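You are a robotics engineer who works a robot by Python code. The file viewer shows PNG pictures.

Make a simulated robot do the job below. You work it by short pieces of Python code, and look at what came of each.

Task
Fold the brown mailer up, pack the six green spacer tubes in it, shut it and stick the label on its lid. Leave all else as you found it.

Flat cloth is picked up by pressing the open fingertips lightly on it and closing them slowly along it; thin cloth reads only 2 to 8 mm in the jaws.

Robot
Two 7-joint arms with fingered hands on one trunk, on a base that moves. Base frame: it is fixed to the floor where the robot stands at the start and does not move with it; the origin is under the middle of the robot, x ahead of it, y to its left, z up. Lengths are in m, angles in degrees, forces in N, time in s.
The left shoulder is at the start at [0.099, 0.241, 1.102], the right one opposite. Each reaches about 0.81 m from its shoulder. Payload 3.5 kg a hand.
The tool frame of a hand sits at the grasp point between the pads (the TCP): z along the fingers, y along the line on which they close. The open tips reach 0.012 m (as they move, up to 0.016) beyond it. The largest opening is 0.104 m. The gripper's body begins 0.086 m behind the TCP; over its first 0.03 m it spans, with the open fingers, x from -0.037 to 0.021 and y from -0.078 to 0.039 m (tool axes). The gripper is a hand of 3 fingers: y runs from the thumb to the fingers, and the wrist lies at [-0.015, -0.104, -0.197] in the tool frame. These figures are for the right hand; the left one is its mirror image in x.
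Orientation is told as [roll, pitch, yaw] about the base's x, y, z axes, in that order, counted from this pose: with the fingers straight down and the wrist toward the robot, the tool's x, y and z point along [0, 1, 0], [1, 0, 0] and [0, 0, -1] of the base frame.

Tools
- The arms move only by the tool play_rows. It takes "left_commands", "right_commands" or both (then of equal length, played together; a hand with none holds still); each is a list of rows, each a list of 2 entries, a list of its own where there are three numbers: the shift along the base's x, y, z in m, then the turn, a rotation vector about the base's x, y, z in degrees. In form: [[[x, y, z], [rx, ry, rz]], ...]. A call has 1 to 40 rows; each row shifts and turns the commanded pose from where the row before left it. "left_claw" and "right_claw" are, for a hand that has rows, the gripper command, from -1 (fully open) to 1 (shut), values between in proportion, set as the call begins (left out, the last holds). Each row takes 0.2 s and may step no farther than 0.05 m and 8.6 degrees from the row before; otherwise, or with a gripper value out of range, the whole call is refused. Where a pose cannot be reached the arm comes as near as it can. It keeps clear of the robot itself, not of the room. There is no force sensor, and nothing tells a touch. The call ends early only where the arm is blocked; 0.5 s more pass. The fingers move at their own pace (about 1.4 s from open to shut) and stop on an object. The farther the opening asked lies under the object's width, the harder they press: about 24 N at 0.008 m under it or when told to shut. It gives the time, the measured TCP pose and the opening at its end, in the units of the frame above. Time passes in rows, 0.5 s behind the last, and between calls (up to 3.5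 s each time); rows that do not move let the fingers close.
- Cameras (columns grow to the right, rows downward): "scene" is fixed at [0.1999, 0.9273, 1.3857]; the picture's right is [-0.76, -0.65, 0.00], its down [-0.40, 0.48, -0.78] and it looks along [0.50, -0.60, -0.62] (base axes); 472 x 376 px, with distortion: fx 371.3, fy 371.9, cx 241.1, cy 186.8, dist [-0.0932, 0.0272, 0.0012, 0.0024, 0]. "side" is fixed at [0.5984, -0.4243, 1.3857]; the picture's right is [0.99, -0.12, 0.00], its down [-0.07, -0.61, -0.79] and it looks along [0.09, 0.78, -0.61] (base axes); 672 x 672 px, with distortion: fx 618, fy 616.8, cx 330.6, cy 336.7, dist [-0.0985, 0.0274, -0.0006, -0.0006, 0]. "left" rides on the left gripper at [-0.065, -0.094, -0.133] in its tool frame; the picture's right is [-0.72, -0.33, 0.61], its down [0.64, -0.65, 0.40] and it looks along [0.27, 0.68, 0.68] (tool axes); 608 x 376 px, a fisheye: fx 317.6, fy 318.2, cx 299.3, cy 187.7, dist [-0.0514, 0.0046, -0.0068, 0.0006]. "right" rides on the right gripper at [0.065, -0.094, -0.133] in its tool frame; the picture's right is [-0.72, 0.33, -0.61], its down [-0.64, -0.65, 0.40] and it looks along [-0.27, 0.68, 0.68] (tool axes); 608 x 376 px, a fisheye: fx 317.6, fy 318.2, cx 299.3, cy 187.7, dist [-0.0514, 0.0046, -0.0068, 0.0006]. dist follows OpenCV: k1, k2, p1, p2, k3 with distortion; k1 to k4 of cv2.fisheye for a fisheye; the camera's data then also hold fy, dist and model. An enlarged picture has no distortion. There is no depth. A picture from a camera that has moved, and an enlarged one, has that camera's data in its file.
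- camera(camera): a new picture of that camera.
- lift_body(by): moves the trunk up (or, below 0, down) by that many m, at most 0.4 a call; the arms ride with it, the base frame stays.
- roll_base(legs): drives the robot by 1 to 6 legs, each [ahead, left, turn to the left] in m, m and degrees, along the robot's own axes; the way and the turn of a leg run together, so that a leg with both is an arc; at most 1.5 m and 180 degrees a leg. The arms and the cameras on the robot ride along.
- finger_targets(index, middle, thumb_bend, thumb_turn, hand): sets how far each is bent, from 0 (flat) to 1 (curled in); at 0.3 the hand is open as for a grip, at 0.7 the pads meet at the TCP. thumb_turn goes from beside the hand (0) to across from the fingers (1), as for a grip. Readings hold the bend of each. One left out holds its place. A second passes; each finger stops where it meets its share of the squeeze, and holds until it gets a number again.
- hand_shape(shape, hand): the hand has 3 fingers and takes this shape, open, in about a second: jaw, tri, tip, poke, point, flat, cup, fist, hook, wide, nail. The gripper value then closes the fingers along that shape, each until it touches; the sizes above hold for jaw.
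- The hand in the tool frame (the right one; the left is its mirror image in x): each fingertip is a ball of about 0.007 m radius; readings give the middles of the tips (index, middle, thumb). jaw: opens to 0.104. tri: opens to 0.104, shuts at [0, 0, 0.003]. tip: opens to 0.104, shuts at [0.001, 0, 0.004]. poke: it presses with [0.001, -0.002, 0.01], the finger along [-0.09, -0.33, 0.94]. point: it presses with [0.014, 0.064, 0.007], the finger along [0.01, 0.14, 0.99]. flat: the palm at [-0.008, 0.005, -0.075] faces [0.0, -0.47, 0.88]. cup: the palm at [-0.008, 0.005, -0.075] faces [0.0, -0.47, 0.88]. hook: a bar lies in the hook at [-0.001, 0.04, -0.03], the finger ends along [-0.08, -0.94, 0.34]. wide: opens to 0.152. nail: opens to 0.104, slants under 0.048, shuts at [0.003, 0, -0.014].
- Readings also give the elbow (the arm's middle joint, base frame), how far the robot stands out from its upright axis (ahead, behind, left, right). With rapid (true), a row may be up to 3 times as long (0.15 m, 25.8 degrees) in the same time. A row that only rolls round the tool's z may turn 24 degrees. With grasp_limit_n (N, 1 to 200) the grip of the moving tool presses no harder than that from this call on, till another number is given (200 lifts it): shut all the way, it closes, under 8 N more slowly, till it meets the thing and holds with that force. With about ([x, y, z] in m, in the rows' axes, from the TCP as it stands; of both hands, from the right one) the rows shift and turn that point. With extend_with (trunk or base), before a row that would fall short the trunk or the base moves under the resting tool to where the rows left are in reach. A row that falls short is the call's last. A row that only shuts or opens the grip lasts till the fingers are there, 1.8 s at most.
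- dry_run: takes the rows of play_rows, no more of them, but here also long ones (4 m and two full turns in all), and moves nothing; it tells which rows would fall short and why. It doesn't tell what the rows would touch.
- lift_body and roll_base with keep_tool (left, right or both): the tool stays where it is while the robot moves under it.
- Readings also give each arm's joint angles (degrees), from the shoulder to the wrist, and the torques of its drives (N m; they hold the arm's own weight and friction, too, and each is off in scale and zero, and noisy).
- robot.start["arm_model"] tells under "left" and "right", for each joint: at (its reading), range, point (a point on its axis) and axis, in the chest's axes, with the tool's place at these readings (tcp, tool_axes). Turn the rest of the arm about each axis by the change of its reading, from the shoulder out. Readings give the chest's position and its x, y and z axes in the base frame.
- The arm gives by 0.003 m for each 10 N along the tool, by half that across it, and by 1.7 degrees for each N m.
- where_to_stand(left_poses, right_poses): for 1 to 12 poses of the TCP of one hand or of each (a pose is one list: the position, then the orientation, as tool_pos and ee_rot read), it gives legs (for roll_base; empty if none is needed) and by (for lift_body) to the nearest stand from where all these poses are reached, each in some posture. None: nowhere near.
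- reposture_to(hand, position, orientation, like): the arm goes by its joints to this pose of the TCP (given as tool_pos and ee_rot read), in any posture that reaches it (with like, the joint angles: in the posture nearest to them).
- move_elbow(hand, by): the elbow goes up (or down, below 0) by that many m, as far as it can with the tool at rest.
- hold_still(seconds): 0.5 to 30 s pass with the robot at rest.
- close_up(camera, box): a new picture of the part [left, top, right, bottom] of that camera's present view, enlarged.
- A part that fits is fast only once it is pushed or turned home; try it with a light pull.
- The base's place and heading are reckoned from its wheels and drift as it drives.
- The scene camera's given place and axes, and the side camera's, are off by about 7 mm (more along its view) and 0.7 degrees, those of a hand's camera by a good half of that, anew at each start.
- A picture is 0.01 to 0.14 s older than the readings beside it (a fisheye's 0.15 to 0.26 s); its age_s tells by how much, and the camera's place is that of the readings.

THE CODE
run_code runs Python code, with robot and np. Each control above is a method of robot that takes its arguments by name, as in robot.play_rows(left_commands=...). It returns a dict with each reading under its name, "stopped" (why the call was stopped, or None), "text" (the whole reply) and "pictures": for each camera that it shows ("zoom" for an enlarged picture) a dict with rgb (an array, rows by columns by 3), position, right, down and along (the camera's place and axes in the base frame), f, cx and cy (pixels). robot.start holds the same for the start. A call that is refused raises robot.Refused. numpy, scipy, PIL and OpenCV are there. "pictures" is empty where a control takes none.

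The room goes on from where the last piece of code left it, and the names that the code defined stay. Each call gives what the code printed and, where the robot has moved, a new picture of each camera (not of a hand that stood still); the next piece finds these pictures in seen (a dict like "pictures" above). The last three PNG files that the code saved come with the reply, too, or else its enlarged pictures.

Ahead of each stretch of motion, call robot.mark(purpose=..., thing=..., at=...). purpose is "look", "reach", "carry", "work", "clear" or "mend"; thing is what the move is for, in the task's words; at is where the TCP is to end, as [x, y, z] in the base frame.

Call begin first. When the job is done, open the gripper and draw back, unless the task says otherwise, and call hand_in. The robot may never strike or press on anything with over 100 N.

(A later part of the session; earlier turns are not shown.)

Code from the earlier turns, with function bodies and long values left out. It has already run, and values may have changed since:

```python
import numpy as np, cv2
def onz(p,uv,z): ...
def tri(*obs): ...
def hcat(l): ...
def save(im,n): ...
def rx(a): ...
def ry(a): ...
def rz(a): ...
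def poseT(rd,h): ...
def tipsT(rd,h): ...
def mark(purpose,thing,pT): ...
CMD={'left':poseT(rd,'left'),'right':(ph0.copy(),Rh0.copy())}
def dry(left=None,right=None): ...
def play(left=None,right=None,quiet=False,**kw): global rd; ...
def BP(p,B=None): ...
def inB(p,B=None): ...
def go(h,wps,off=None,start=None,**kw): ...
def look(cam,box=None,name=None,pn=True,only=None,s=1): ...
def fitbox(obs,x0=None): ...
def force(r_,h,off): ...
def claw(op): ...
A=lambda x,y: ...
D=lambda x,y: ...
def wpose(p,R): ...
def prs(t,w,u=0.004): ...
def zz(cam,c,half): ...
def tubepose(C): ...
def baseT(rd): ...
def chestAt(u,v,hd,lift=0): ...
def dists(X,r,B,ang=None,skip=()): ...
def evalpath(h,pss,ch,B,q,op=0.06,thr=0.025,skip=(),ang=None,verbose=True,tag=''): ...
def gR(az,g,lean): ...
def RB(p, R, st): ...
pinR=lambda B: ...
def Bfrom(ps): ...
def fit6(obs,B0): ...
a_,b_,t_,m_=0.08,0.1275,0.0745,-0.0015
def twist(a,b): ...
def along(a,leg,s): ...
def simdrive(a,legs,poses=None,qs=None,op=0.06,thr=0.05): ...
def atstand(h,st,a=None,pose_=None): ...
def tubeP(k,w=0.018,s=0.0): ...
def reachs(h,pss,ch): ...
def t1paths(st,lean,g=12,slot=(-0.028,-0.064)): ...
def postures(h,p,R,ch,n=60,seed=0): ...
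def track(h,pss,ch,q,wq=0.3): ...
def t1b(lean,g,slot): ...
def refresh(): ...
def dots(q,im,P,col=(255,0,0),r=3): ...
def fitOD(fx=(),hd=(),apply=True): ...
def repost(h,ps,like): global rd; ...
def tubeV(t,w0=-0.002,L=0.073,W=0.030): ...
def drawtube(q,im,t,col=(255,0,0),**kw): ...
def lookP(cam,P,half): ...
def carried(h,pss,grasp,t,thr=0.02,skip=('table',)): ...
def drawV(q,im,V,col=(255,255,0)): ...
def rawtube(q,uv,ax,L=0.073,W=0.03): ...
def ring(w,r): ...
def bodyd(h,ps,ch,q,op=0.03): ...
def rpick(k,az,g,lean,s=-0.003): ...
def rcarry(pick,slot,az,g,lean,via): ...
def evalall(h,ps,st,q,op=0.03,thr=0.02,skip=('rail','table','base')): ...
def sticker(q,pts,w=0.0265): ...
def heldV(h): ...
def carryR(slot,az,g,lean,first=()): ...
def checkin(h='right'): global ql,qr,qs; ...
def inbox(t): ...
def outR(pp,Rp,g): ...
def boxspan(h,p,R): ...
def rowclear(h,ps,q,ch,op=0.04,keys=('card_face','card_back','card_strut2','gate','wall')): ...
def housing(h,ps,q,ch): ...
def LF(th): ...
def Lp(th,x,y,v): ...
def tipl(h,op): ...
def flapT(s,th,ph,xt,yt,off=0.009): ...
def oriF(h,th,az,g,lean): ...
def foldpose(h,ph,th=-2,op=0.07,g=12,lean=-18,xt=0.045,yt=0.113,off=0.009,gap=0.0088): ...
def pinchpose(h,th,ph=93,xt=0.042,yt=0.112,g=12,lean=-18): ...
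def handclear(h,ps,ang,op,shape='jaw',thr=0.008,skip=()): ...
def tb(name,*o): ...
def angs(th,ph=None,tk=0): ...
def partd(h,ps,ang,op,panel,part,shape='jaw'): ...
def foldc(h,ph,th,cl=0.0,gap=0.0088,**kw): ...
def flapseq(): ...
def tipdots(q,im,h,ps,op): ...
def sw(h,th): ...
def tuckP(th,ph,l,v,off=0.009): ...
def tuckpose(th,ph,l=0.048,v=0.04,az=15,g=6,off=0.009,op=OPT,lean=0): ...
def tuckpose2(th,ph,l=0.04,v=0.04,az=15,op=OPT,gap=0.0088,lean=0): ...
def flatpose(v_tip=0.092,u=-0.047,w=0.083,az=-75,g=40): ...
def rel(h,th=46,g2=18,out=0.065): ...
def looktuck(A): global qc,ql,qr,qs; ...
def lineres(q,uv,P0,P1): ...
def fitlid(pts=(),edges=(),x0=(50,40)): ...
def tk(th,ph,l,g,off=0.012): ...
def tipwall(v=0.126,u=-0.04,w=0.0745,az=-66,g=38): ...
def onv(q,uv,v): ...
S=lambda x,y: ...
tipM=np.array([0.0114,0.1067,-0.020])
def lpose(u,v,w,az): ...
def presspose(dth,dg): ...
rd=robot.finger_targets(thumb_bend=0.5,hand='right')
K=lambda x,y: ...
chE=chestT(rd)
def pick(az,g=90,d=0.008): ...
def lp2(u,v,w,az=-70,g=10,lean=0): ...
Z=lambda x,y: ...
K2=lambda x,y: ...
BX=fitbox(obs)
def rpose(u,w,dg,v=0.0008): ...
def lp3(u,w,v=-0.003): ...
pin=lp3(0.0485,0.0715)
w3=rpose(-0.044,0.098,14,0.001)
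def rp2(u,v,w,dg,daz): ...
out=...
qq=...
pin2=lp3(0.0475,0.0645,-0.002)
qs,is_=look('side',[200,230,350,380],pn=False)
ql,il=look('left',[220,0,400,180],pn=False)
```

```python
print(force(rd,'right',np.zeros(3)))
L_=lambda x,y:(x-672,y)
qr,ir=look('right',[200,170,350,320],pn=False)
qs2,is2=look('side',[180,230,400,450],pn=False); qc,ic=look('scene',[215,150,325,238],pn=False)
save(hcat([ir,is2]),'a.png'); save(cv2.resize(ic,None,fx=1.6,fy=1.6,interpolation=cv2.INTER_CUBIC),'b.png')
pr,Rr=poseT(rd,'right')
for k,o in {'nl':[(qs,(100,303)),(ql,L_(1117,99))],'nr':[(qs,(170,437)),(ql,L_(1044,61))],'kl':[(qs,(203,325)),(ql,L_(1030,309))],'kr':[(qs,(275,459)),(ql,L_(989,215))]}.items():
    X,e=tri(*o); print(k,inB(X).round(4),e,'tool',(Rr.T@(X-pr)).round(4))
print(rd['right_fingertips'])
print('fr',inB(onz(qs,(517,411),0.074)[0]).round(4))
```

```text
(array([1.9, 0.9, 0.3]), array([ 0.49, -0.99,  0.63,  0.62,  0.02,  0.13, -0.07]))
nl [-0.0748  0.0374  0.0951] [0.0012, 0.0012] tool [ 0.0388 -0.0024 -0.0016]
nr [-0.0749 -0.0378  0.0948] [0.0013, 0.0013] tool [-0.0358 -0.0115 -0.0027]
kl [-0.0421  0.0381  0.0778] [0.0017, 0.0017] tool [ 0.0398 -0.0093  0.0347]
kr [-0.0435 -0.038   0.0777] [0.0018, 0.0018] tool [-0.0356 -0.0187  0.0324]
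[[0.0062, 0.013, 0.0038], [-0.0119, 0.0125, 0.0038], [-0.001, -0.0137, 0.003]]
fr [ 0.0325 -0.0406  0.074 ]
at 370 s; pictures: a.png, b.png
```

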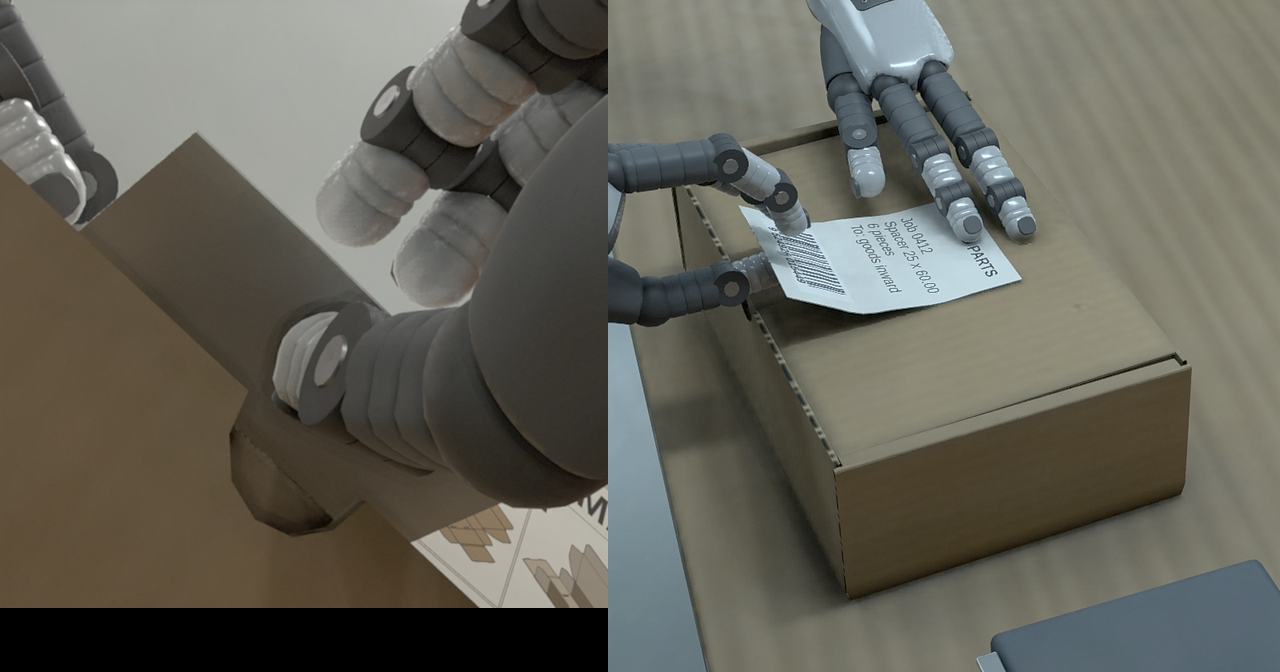

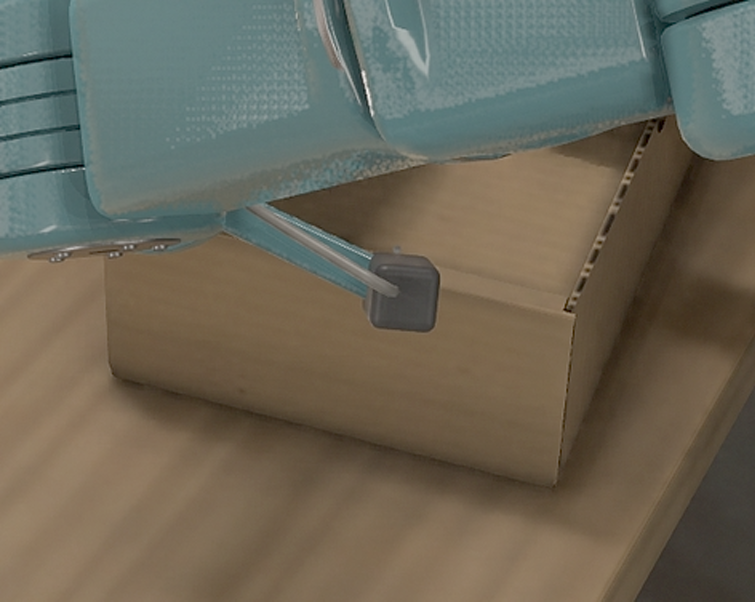

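```python
BX0=BX.copy()
obs=[(qs2,Z(848,599),(-a_,-b_,m_)),(qs2,Z(833,471),(-a_,-b_,t_)),(qs2,Z(1191,368),(a_,-b_,t_)),(qs2,Z(1183,495),(a_,-b_,m_)),(qc,K(556,487),(-a_,b_,m_)),(qc,K(573,315),(-a_,b_,t_)),(qc,K(111,377),(a_,b_,m_))]
BX=fitbox(obs); BAZ=np.degrees(np.arctan2(BX[1,0],BX[0,0]))
print('fr',inB(onz(qs,(517,411),0.074)[0]).round(4),'left',[inB(t).round(4) for t in tipsT(rd,'left')],'right',[inB(t).round(4) for t in tipsT(rd,'right')])
upL=(CMD['left'][0]+[0,0,0.028],CMD['left'][1])
mark('mend','label',upL[0])
play(left=go('left',[upL],n=3))
print('left',[inB(t).round(4) for t in tipsT(rd,'left')])
qs,is_=look('side',[200,230,350,380],pn=False); ql,il=look('left',[200,10,400,210],pn=False)
save(hcat([is_,il]),'a.png')
```

```text
box [-0.0205 -0.1767  6.6539] rms mm 0.98
fr [ 0.0396 -0.0404  0.074 ] left [array([0.0312, 0.0033, 0.0777]), array([ 0.0552, -0.007 ,  0.0769]), array([-0.0022,  0.0425,  0.0885])] right [array([-0.0557,  0.0086,  0.1117]), array([-0.0553, -0.0094,  0.1131]), array([-0.064 , -0.0015,  0.0873])]
left T [ 0.0004 -0.0791  0.0512] err [ 0.6 -1.4  0.4] rot [-0.2 -0.  -0.2] w 0.096 q [85, 28, -124, 60, -7, 36, 79]
   tips [[0.0101, -0.1668, 0.0955], [0.0334, -0.1666, 0.0797], [-0.0294, -0.1334, 0.1093]] bend [0.01, 0.07, 0.33, 0.02] tq [13.93, 0.67, 3.66, -0.84, 0.19, 0.15, 0.13]
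left [array([0.0316, 0.0063, 0.0955]), array([0.0547, 0.0038, 0.0797]), array([-0.0039,  0.0441,  0.1093])]
at 372 s; pictures: scene, right, left, side, a.png
```

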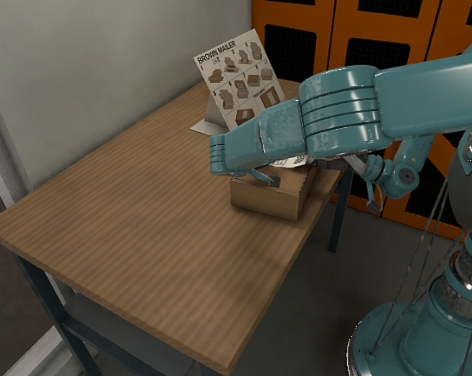

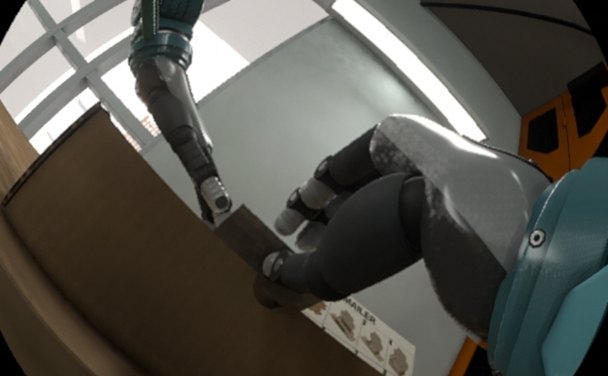

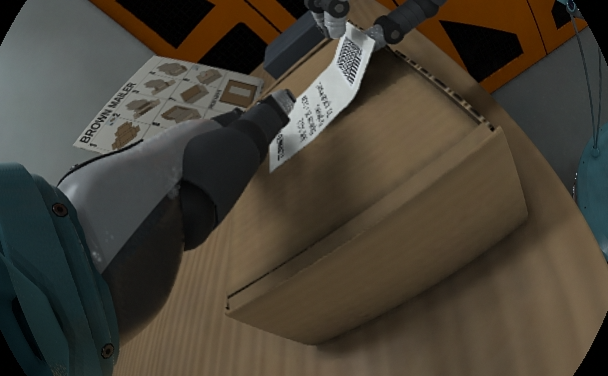

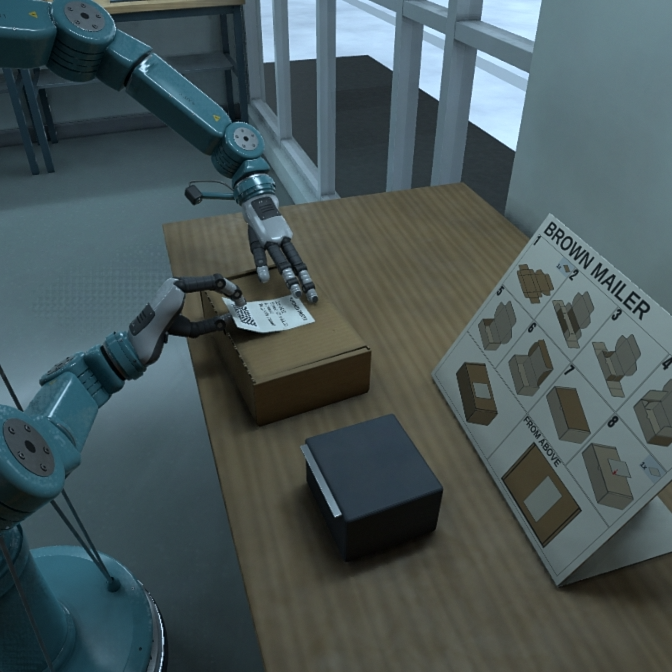

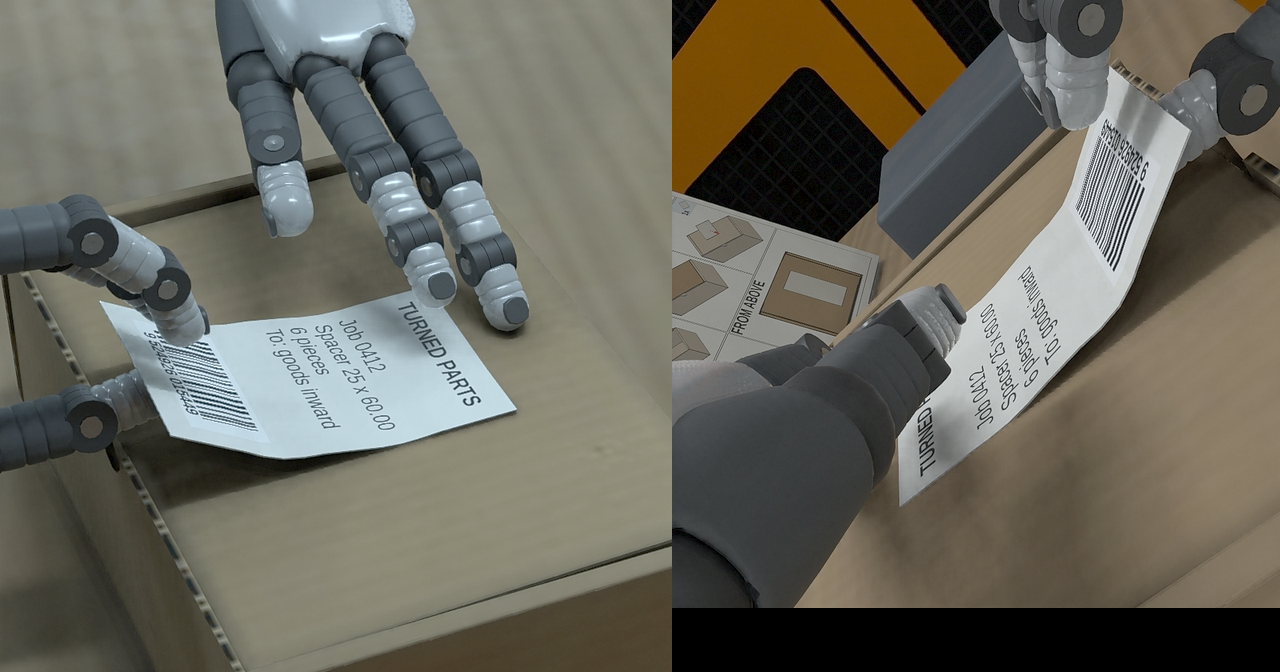

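```python
print(force(rd,'left',tipM),force(rd,'right',np.zeros(3)))
print({k:rd[k] for k in rd if k.startswith('left_') and k not in('left_joint angles',)})
qs,is_=look('side',[280,270,340,330],pn=False); qs3,is3=look('side',[205,280,275,350],pn=False)
save(hcat([is_,is3]),'a.png')
ql,il=look('left',[320,0,420,80],pn=False); qr,ir=look('right',[235,215,315,295],pn=False)
save(hcat([il,ir]),'b.png')
```

```text
(array([ 0.5,  0.6, -0.3]), array([ 1.08, -0.1 , -0.21, -0.54, -0.21, -0.14,  0.08])) (array([2.2, 1.7, 0.4]), array([ 0.65, -1.4 ,  0.48,  0.54, -0.06,  0.26, -0.02]))
{'left_tool_pos': [0.6063, 0.3901, 0.8529], 'left_ee_rot': [0.0, -12.2, -64.9], 'left_gripper_width': 0.096, 'left_shape': 'flat', 'left_bend': [0.01, 0.07, 0.33, 0.02], 'left_fingertips': [[-0.011, 0.0949, -0.0248], [0.0117, 0.0967, -0.0083], [-0.0417, 0.0571, -0.0471]], 'left_joint torques': [13.93, 0.67, 3.66, -0.84, 0.19, 0.15, 0.13], 'left_elbow': [0.3381, 0.5706, 1.1862]}
at 372 s; pictures: a.png, b.png
```

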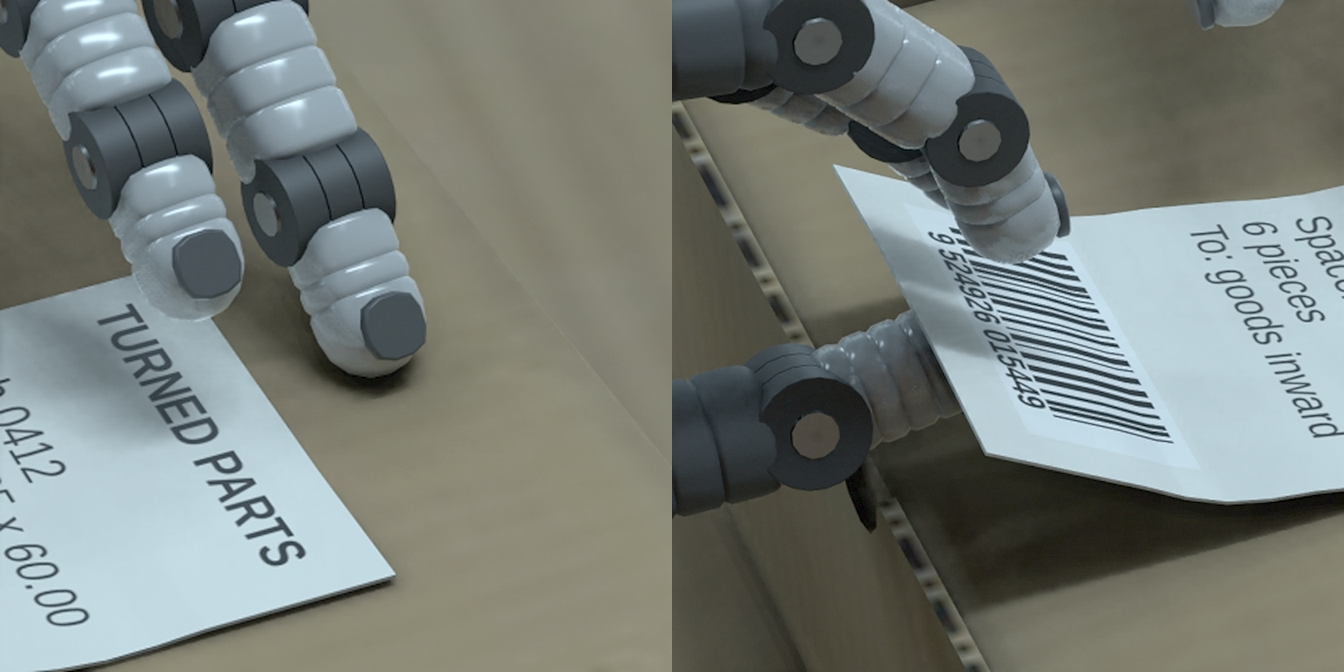

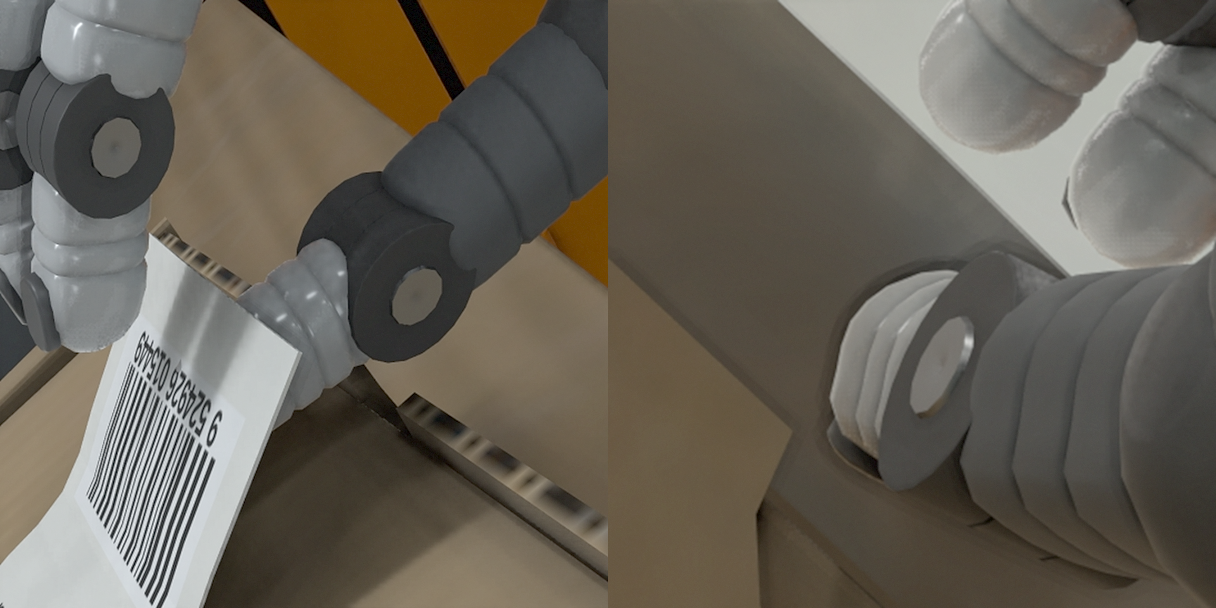

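```python
upL=(CMD['left'][0]+[0,0,0.016],CMD['left'][1])
fw=(CMD['right'][0]+BX[:3,:3]@[0.018,0,0.002],CMD['right'][1])
mark('mend','label',fw[0])
play(left=go('left',[upL],n=2)+[upL]*2,right=[CMD['right']]+go('right',[fw],n=3))
print('left',[inB(t).round(4) for t in tipsT(rd,'left')],'right',[inB(t).round(4) for t in tipsT(rd,'right')],force(rd,'right',np.zeros(3))[0])
qs,is_=look('side',[200,230,350,380],pn=False); ql,il=look('left',[200,10,400,210],pn=False)
save(hcat([is_,il]),'a.png')
```

```text
left T [ 0.0022 -0.079   0.066 ] err [ 2.4 -1.2 -0.8] rot [ 0.1  0.2 -0.2] w 0.096 q [88, 28, -125, 63, -8, 35, 81]
   tips [[0.0126, -0.1678, 0.1106], [0.0363, -0.1744, 0.1065], [-0.0251, -0.1336, 0.1237]] bend [0.0, 0.0, 0.32, 0.0] tq [14.18, -0.11, 4.81, -1.07, 0.4, 0.17, 0.08]
right T [-0.0651 -0.1783  0.1032] err [1.5 1.8 1.2] rot [ 0.2 -0.1 -0.3] w 0.0144 q [34, 10, -92, 76, -85, -81, 111]
   tips [[-0.0588, -0.1699, 0.1138], [-0.0563, -0.1878, 0.1152], [-0.0664, -0.18, 0.089]] bend [0.66, 0.66, 0.64, 1.0] tq [6.8, -4.01, 2.89, 3.63, -0.76, -0.35, 0.0]
left [array([0.0339, 0.005 , 0.1106]), array([ 0.0567, -0.0043,  0.1065]), array([0.0005, 0.0434, 0.1237])] right [array([-0.0373,  0.0112,  0.1138]), array([-0.0369, -0.0068,  0.1152]), array([-0.0459,  0.0021,  0.089 ])] [3.1 0.9 0.2]
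at 373 s; pictures: scene, right, left, side, a.png
```

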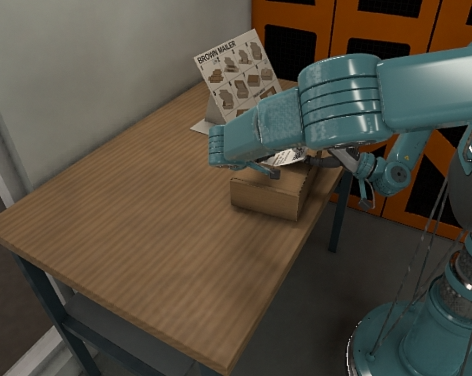

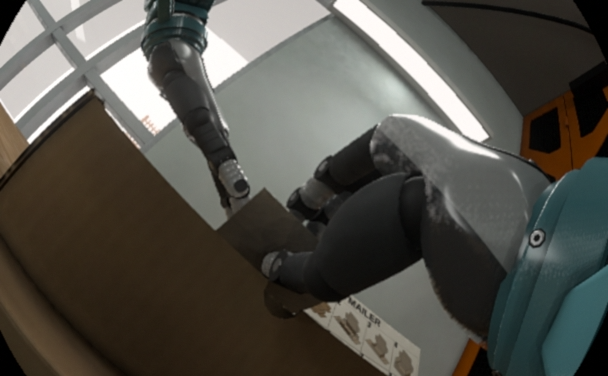

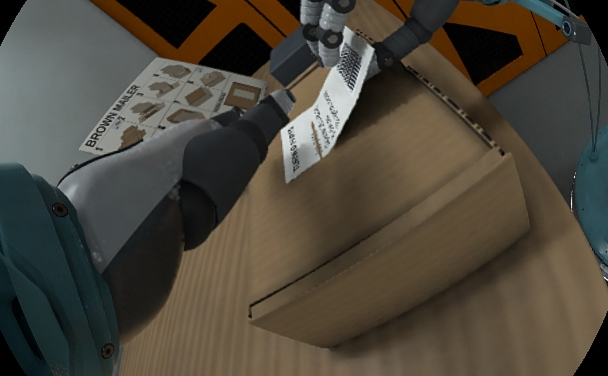

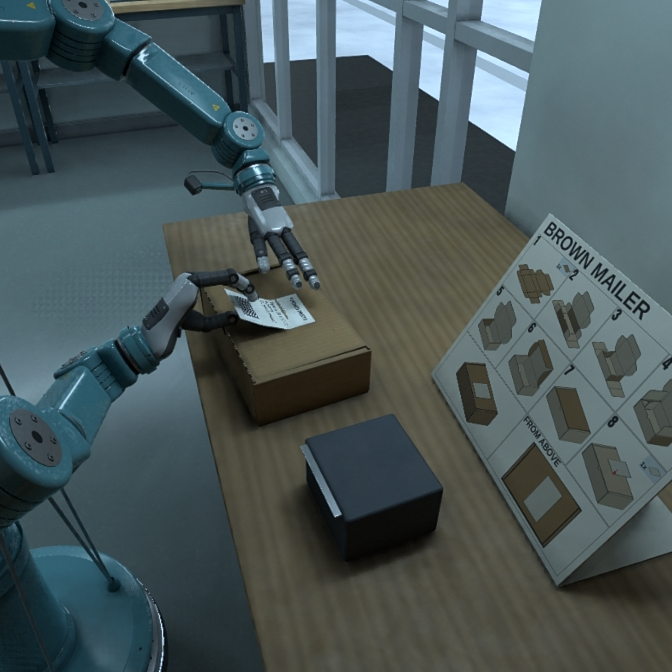

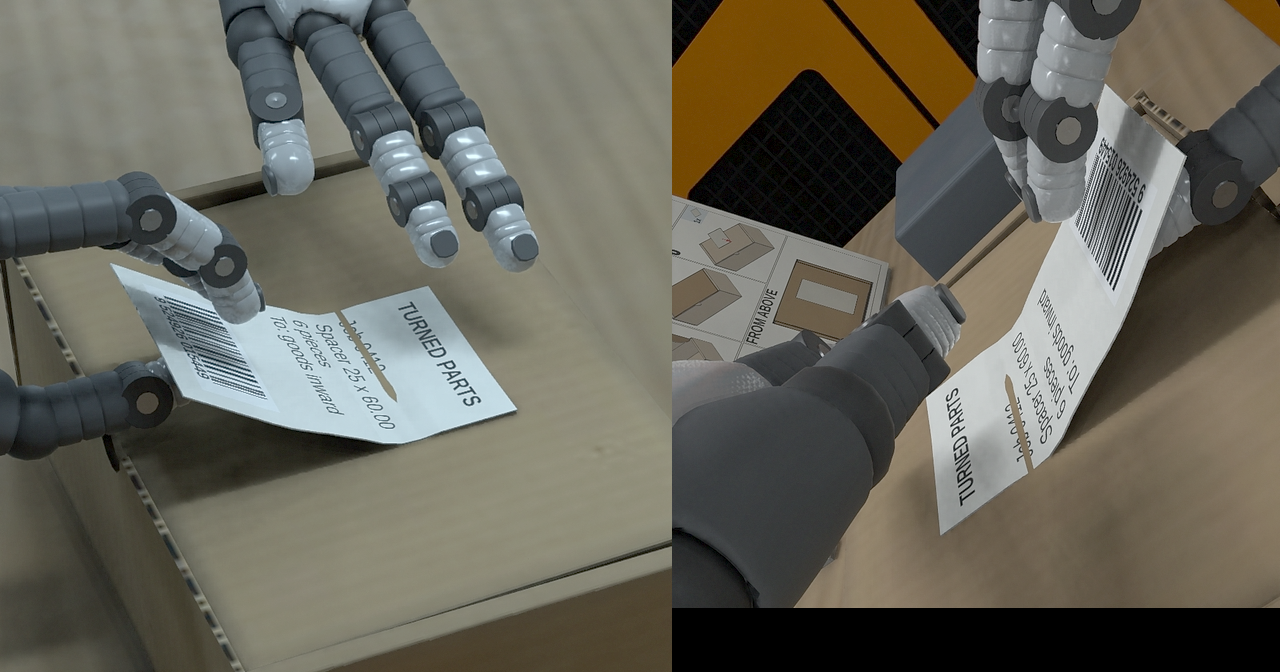

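```python
X,e=tri((qs,(429,287)),(ql,L_(940,535))); print('fl',inB(X).round(4),e)
for z in(0.0725,0.0735,0.0745): print(z,'fl',inB(onz(qs,(429,287),z)[0]).round(4),'fr',inB(onz(qs,(517,411),z)[0]).round(4))
qs3,is3=look('side',[215,320,275,380],pn=False); ql3,il3=look('left',[400,50,520,170],pn=False)
save(hcat([is3,il3]),'a.png')
```

```text
fl [0.0409 0.0355 0.0731] [0.0002, 0.0002]
0.0725 fl [0.0415 0.0365 0.0725] fr [ 0.0404 -0.0386  0.0725]
0.0735 fl [0.0409 0.0351 0.0735] fr [ 0.0399 -0.0398  0.0735]
0.0745 fl [0.0404 0.0337 0.0745] fr [ 0.0394 -0.0411  0.0745]
at 373 s; pictures: a.png
```

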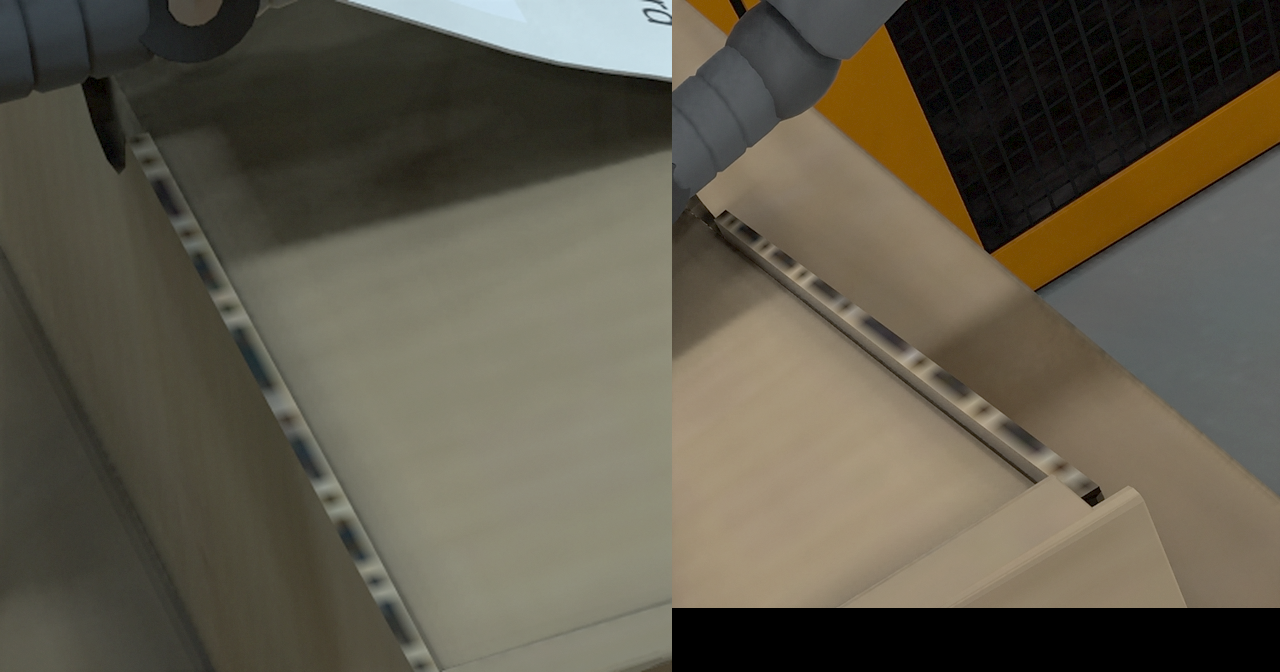

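```python
for nm,q,uv,z in[('lid edge side',qs3,(300,392),0.0695),('wall inner top side',qs3,(292,392),0.073),('wall outer top side',qs3,(272,392),0.073),('lid edge left',ql3,L_(900,377),0.0695),('wall inner top left',ql3,L_(900,358),0.073),('wall outer top left',ql3,L_(900,338),0.073)]:
    print(nm,inB(onz(q,uv,z)[0]).round(4))
print('near edge would land at',0.0405-0.1148)
```

```text
lid edge side [-0.0741 -0.0622  0.0695]
wall inner top side [-0.076 -0.066  0.073]
wall outer top side [-0.0781 -0.065   0.073 ]
lid edge left [-0.0732  0.082   0.0695]
wall inner top left [-0.0743  0.0825  0.073 ]
wall outer top left [-0.0765  0.0787  0.073 ]
near edge would land at -0.0743
at 373 s; pictures: none, as the robot has not moved
```

```python
hold=lp2(0.004,0.054,0.0625,-82,12)
psL=go('left',[lp2(0.02,0.045,0.102,-82,12),lp2(0.004,0.054,0.086,-82,12),hold],n=6)
d=dry(left=psL)
mark('mend','label',CMD['right'][0])
play(left=psL,right=[CMD['right']]*6,right_claw=1)
print('left',[inB(t).round(4) for t in tipsT(rd,'left')],force(rd,'left',tipM)[0],'right',[inB(t).round(4) for t in tipsT(rd,'right')],force(rd,'right',np.zeros(3))[0])
qs,is_=look('side',[200,230,350,380],pn=False); ql,il=look('left',[200,10,400,210],pn=False)
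save(hcat([is_,il]),'a.png')
```

```text
DRY: every row is in reach
left fingertips at the last pose, as now bent (base frame): [[0.569, 0.342, 0.866], [0.593, 0.342, 0.862], [0.524, 0.368, 0.88]]
left T [-0.058  -0.0303  0.0259] err [ 1.1 -1.7  5.1] rot [-1.4 -0.6 -0. ] w 0.0002 q [81, 41, -122, 74, -9, 30, 71]
   tips [[-0.0464, -0.1195, 0.0783], [-0.0225, -0.1264, 0.0768], [-0.0851, -0.084, 0.0846]] bend [0.0, 0.0, 0.32, 0.0] tq [8.03, 1.0, 1.45, -0.64, -0.52, -0.34, -0.03]
right T [-0.0656 -0.1785  0.1031] err [1.1 1.7 1.1] rot [ 0.3 -0.  -0.2] w 0.0 q [34, 10, -92, 76, -84, -81, 111]
   tips [[-0.0615, -0.1716, 0.1054], [-0.0605, -0.1879, 0.1076], [-0.0647, -0.1797, 0.095]] bend [0.7, 0.71, 0.7, 1.0] tq [6.25, -3.71, 2.61, 4.4, -0.99, -0.43, -0.05]
left [array([-0.0191,  0.0599,  0.0783]), array([0.0038, 0.0502, 0.0768]), array([-0.0534,  0.0996,  0.0846])] [ 0.8 -1.4 -7.6] right [array([-0.0401,  0.0099,  0.1054]), array([-0.0411, -0.0064,  0.1076]), array([-0.0443,  0.0022,  0.095 ])] [0.9 0.5 0.9]
at 374 s; pictures: scene, right, left, side, a.png
```

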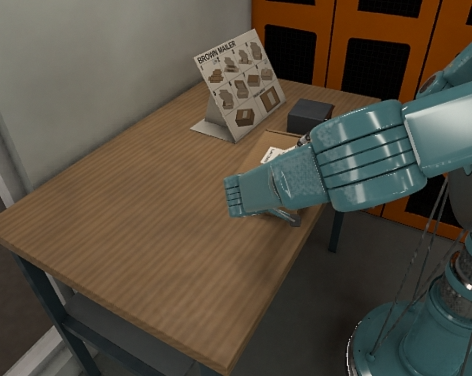

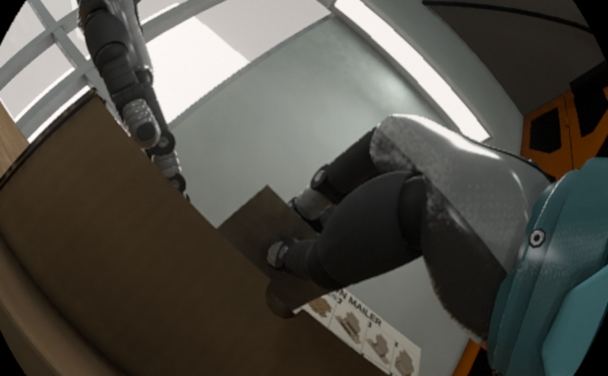

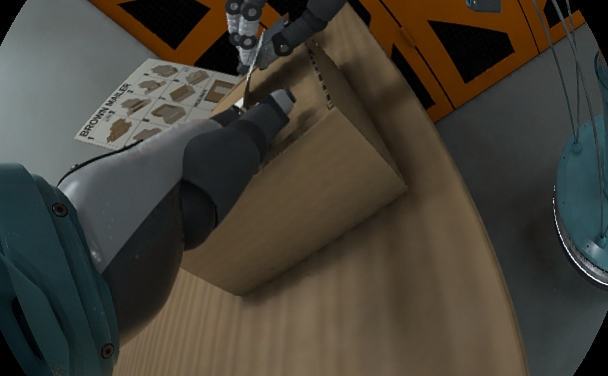

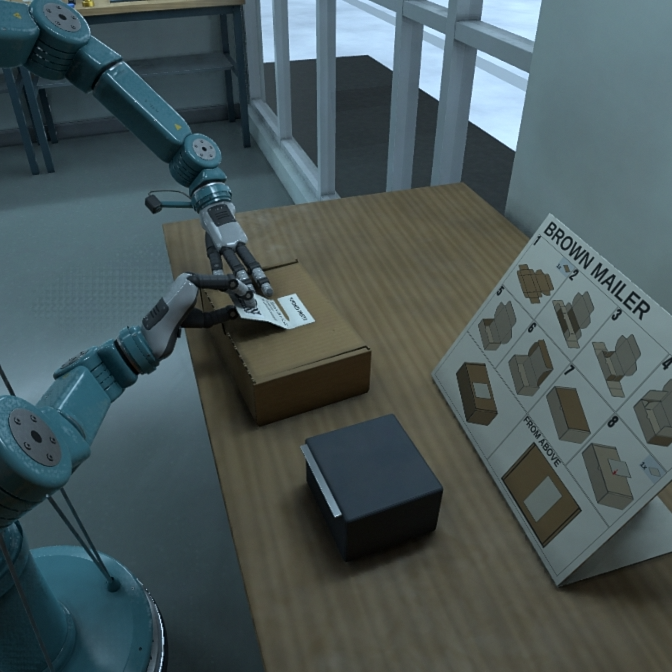

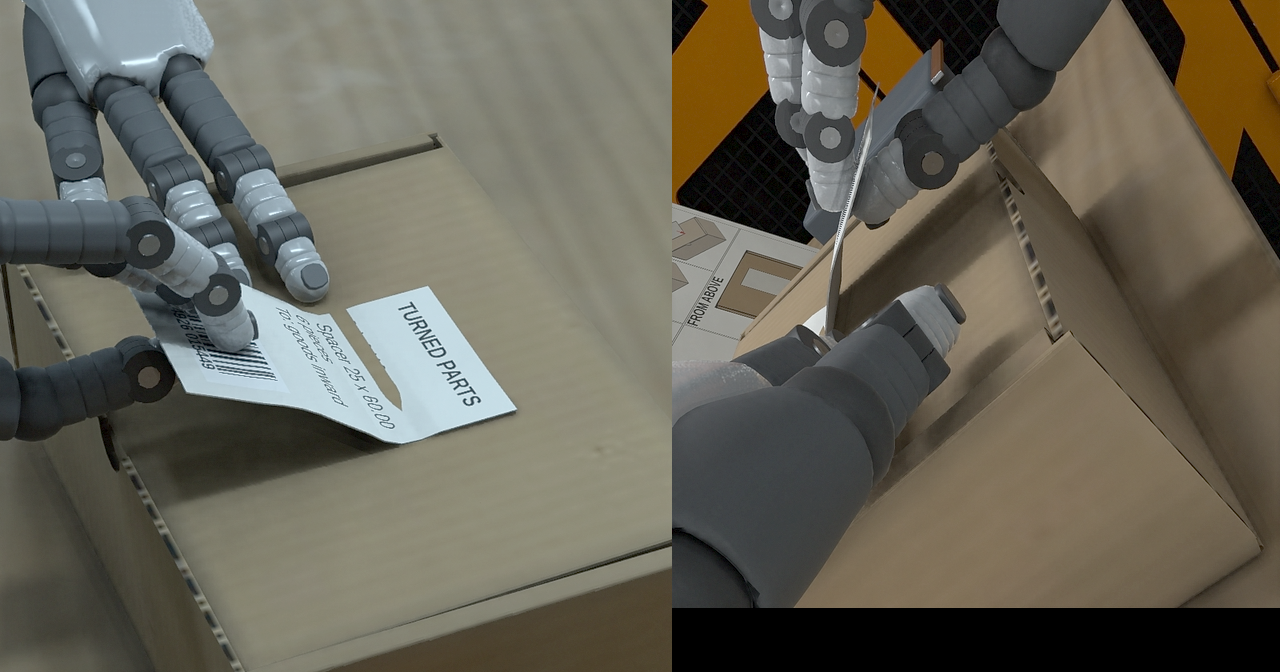

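```python
pc,Rc=CMD['right']
def rel(du,dw,dg,dv=0): return pc+BX[:3,:3]@[du,dv,dw],BX[:3,:3]@ry(dg)@BX[:3,:3].T@Rc
ps=go('right',[rel(0.010,0.012,3),rel(0.010,0.024,6)],n=5)
mark('mend','label',ps[-1][0])
play(right=ps)
print('left',[inB(t).round(4) for t in tipsT(rd,'left')],force(rd,'left',tipM)[0],'right',[inB(t).round(4) for t in tipsT(rd,'right')],force(rd,'right',np.zeros(3))[0])
qs,is_=look('side',[200,230,350,380],pn=False); ql,il=look('left',[200,10,400,210],pn=False)
save(hcat([is_,il]),'a.png')
```

```text
right T [-0.0571 -0.1797  0.1269] err [-0.5 -0.7  0.9] rot [ 0.  -0.   0.1] w 0.0 q [36, 13, -89, 87, -76, -76, 101]
   tips [[-0.0529, -0.1728, 0.1286], [-0.05, -0.1892, 0.1317], [-0.0581, -0.1805, 0.1189]] bend [0.7, 0.71, 0.7, 1.0] tq [6.75, -2.83, 2.98, 3.83, -0.95, -0.33, 0.0]
left [array([-0.02  ,  0.0597,  0.0752]), array([0.0038, 0.0504, 0.0762]), array([-0.0535,  0.0984,  0.0877])] [  0.5   2.2 -12.9] right [array([-0.0317,  0.0077,  0.1286]), array([-0.0307, -0.0089,  0.1317]), array([-0.0377,  0.0006,  0.1189])] [1.4 0.1 0.4]
at 376 s; pictures: scene, right, left, side, a.png
```

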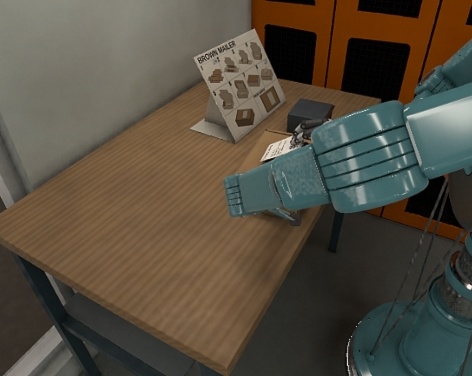

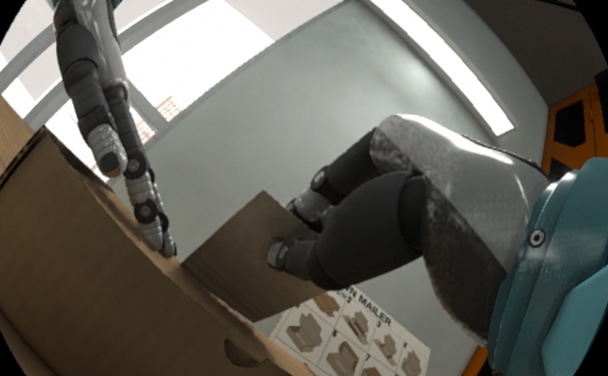

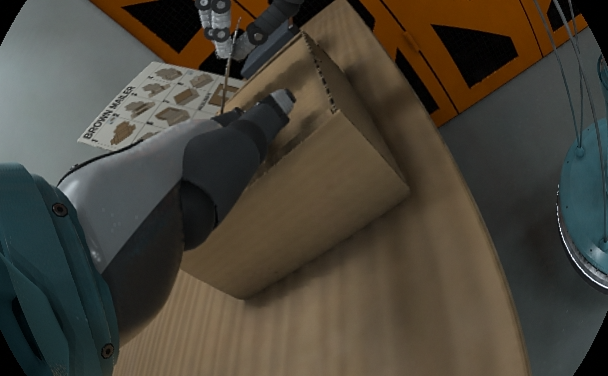

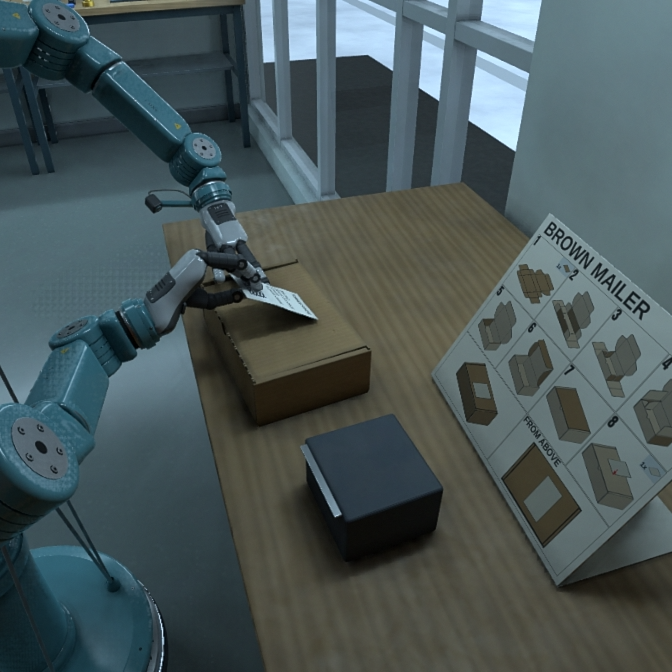

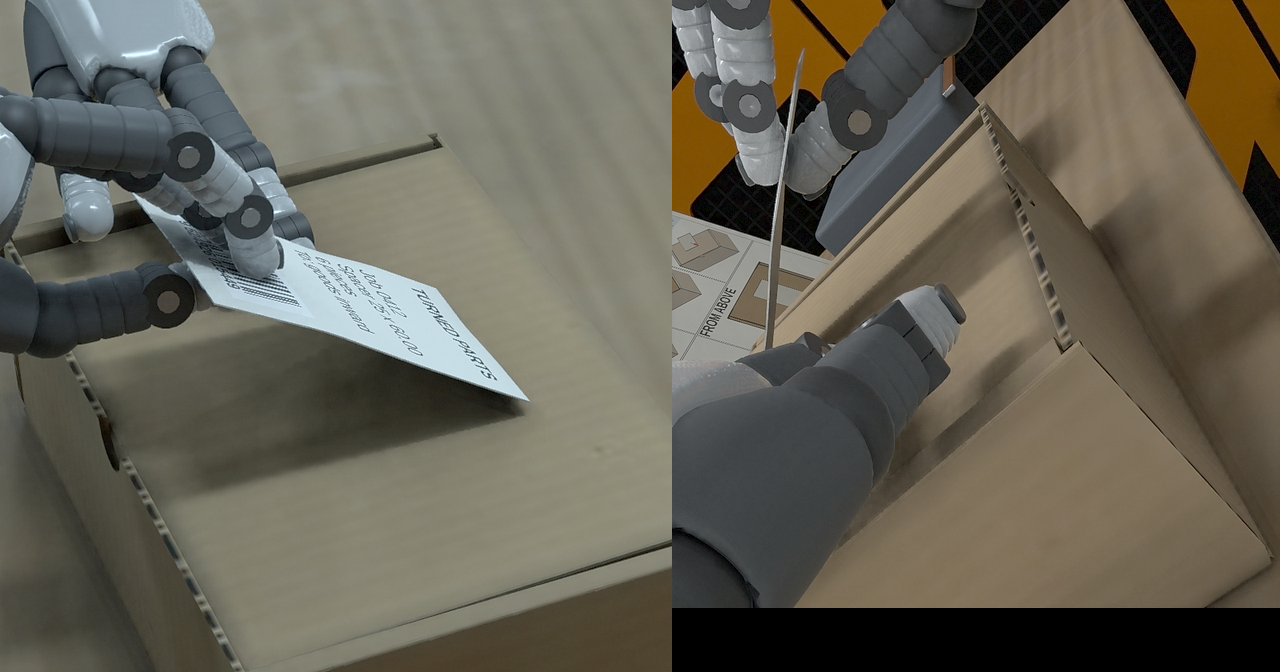

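```python
print('fl',inB(onz(qs,(437,288),0.0745)[0]).round(4),'fr',inB(onz(qs,(528,401),0.076)[0]).round(4),'tcp',inB(poseT(rd,'right')[0]).round(4),'cmd',inB(CMD['right'][0]).round(4))
pc,Rc=CMD['right']; cb=inB(pc)
def absr(u,w,dg=0,dv=0.001): return BP([u,cb[1]+dv,w]),BX[:3,:3]@ry(dg)@BX[:3,:3].T@Rc
psR=go('right',[absr(-0.0225,0.121,0.5),absr(-0.029,0.0985,1)],n=5); psR+=[psR[-1]]
psL=go('left',[lp2(0.012,0.058,0.098,-82,12),lp2(0.046,0.05,0.108,-82,12),lp2(0.0495,0.008,0.096,-82,12)],n=6)
mark('mend','label',psR[-1][0])
play(left=psL,right=psR)
print('left',[inB(t).round(4) for t in tipsT(rd,'left')],'right',[inB(t).round(4) for t in tipsT(rd,'right')],force(rd,'right',np.zeros(3))[0])
qs,is_=look('side',[200,230,350,380],pn=False); ql,il=look('left',[200,10,400,210],pn=False)
save(hcat([is_,il]),'a.png')
```

```text
fl [0.0426 0.0321 0.0745] fr [ 0.0438 -0.0396  0.076 ] tcp [-0.0367  0.0013  0.1269] cmd [-0.0362  0.0019  0.126 ]
left T [-0.0063 -0.0704  0.0534] err [ 2.3 -1.4 -0.9] rot [ 0.2  0.1 -0.1] w 0.0 q [86, 30, -124, 65, -9, 33, 80]
   tips [[0.0048, -0.1596, 0.0962], [0.0297, -0.164, 0.0938], [-0.0327, -0.1256, 0.1109]] bend [0.0, 0.01, 0.32, 0.0] tq [13.72, 0.9, 4.68, -0.21, 0.41, 0.1, 0.12]
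right T [-0.0466 -0.1771  0.101 ] err [3.1 0.  2.5] rot [-0.  -0.1  0. ] w 0.0 q [35, 11, -89, 80, -77, -74, 106]
   tips [[-0.0424, -0.1702, 0.1027], [-0.0394, -0.1866, 0.1057], [-0.0477, -0.178, 0.093]] bend [0.7, 0.71, 0.7, 1.0] tq [7.02, -3.08, 2.96, 4.27, -0.77, -0.32, -0.03]
left [array([0.0271, 0.0141, 0.0962]), array([0.0513, 0.0069, 0.0938]), array([-0.0062,  0.0522,  0.1109])] right [array([-0.021 ,  0.009 ,  0.1027]), array([-0.0199, -0.0076,  0.1057]), array([-0.0271,  0.0019,  0.093 ])] [2.2 0.5 0. ]
at 378 s; pictures: scene, right, left, side, a.png
```

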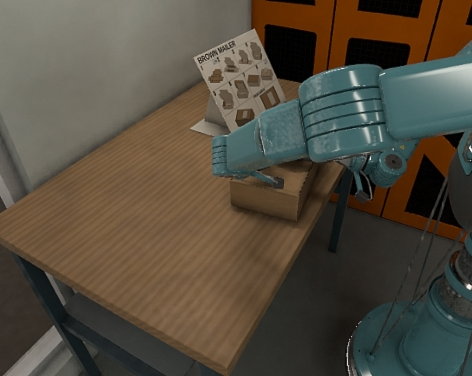

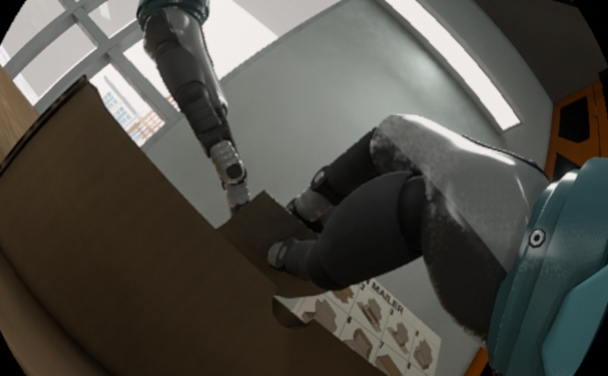

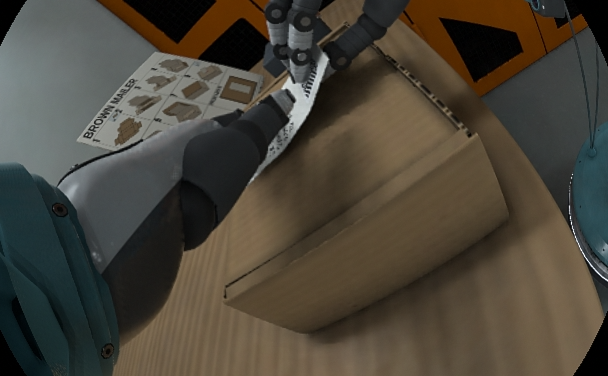

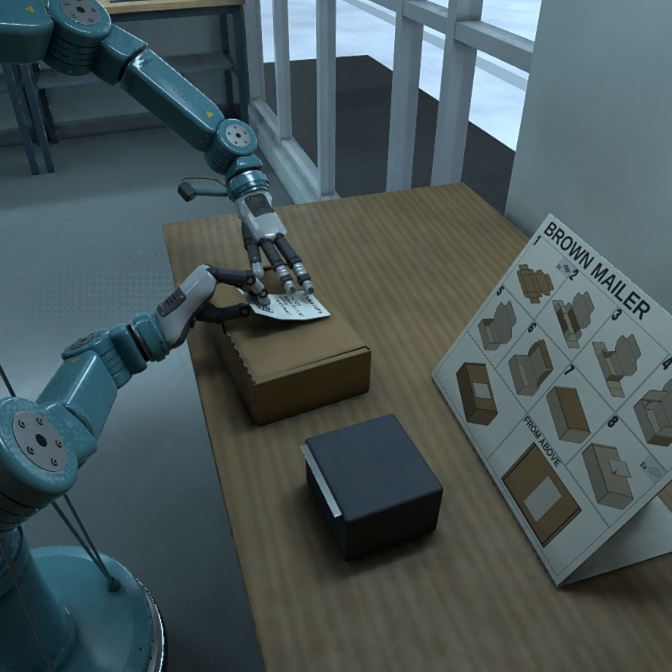

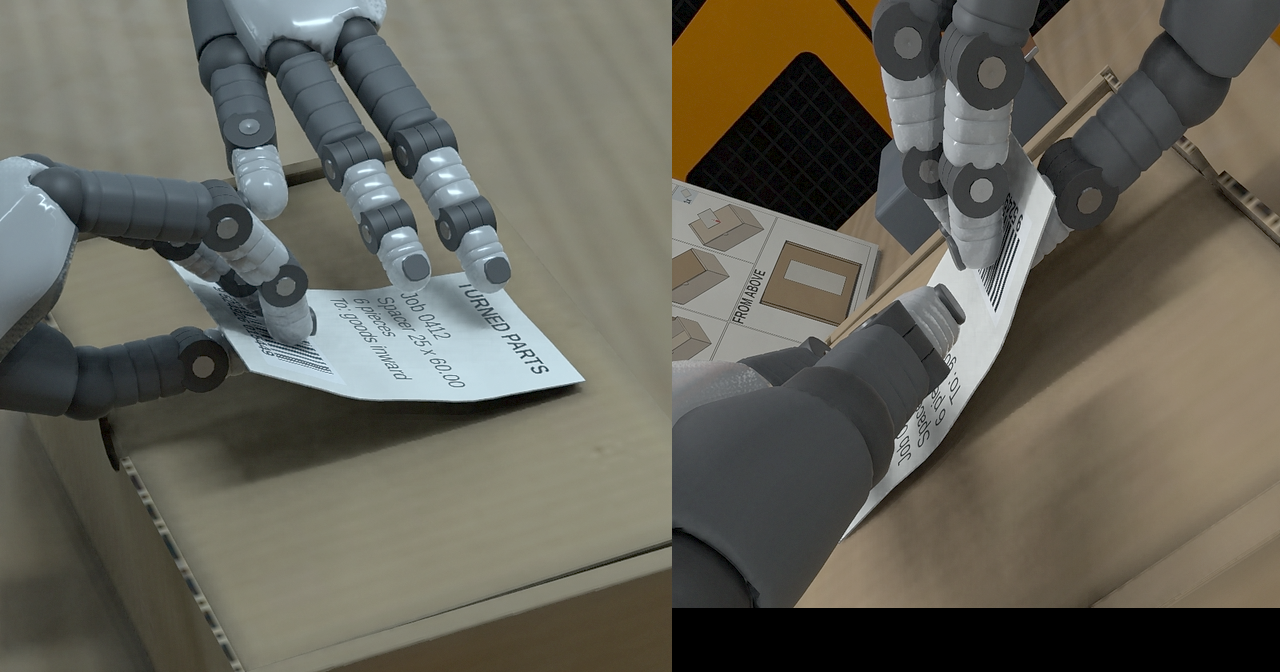

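```python
print('fr',inB(onz(qs,(585,380),0.077)[0]).round(4),'fl',inB(onz(ql,L_(842,538),0.0745)[0]).round(4))
pc,Rc=CMD['right']
lv=(pc+BX[:3,:3]@[-0.001,0,-0.001],BX[:3,:3]@rx(2.5)@BX[:3,:3].T@Rc)
pin=lp2(0.050,0.008,0.064,-82,12)
mark('work','label',pin[0])
play(left=go('left',[pin],n=4)+[pin]*2,right=go('right',[lv],n=1)*6,quiet=True)
print('left',[inB(t).round(4) for t in tipsT(rd,'left')],force(rd,'left',tipM)[0])
qs,is_=look('side',[200,230,350,380],pn=False)
mark('clear','label',lv[0])
play(right=[lv],right_claw=claw(0.013))
print('right',[inB(t).round(4) for t in tipsT(rd,'right')],force(rd,'right',np.zeros(3))[0])
qs2,is2=look('side',[200,230,350,380],pn=False); ql,il=look('left',[220,0,420,200],pn=False)
save(hcat([is_,is2]),'a.png'); save(il,'b.png')
```

```text
fr [ 0.0639 -0.038   0.077 ] fl [0.0584 0.0375 0.0745]
left [array([0.0269, 0.0128, 0.079 ]), array([0.0513, 0.0033, 0.0792]), array([-0.0063,  0.0524,  0.0886])] [ 1.1 -1.7 -8.5]
right T [-0.0479 -0.1773  0.0993] err [2.8 0.  1.8] rot [ 0.  -0.   0.2] w 0.0152 q [35, 11, -90, 80, -77, -76, 109]
   tips [[-0.0397, -0.1699, 0.1091], [-0.0374, -0.1865, 0.1105], [-0.0524, -0.1789, 0.0815]] bend [0.65, 0.65, 0.63, 1.0] tq [7.08, -3.85, 3.03, 4.2, -0.8, -0.32, -0.04]
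right [array([-0.0183,  0.009 ,  0.1091]), array([-0.0179, -0.0077,  0.1105]), array([-0.032 ,  0.0015,  0.0815])] [2.4 0.7 0.2]
at 381 s; pictures: scene, right, left, side, a.png, b.png
```

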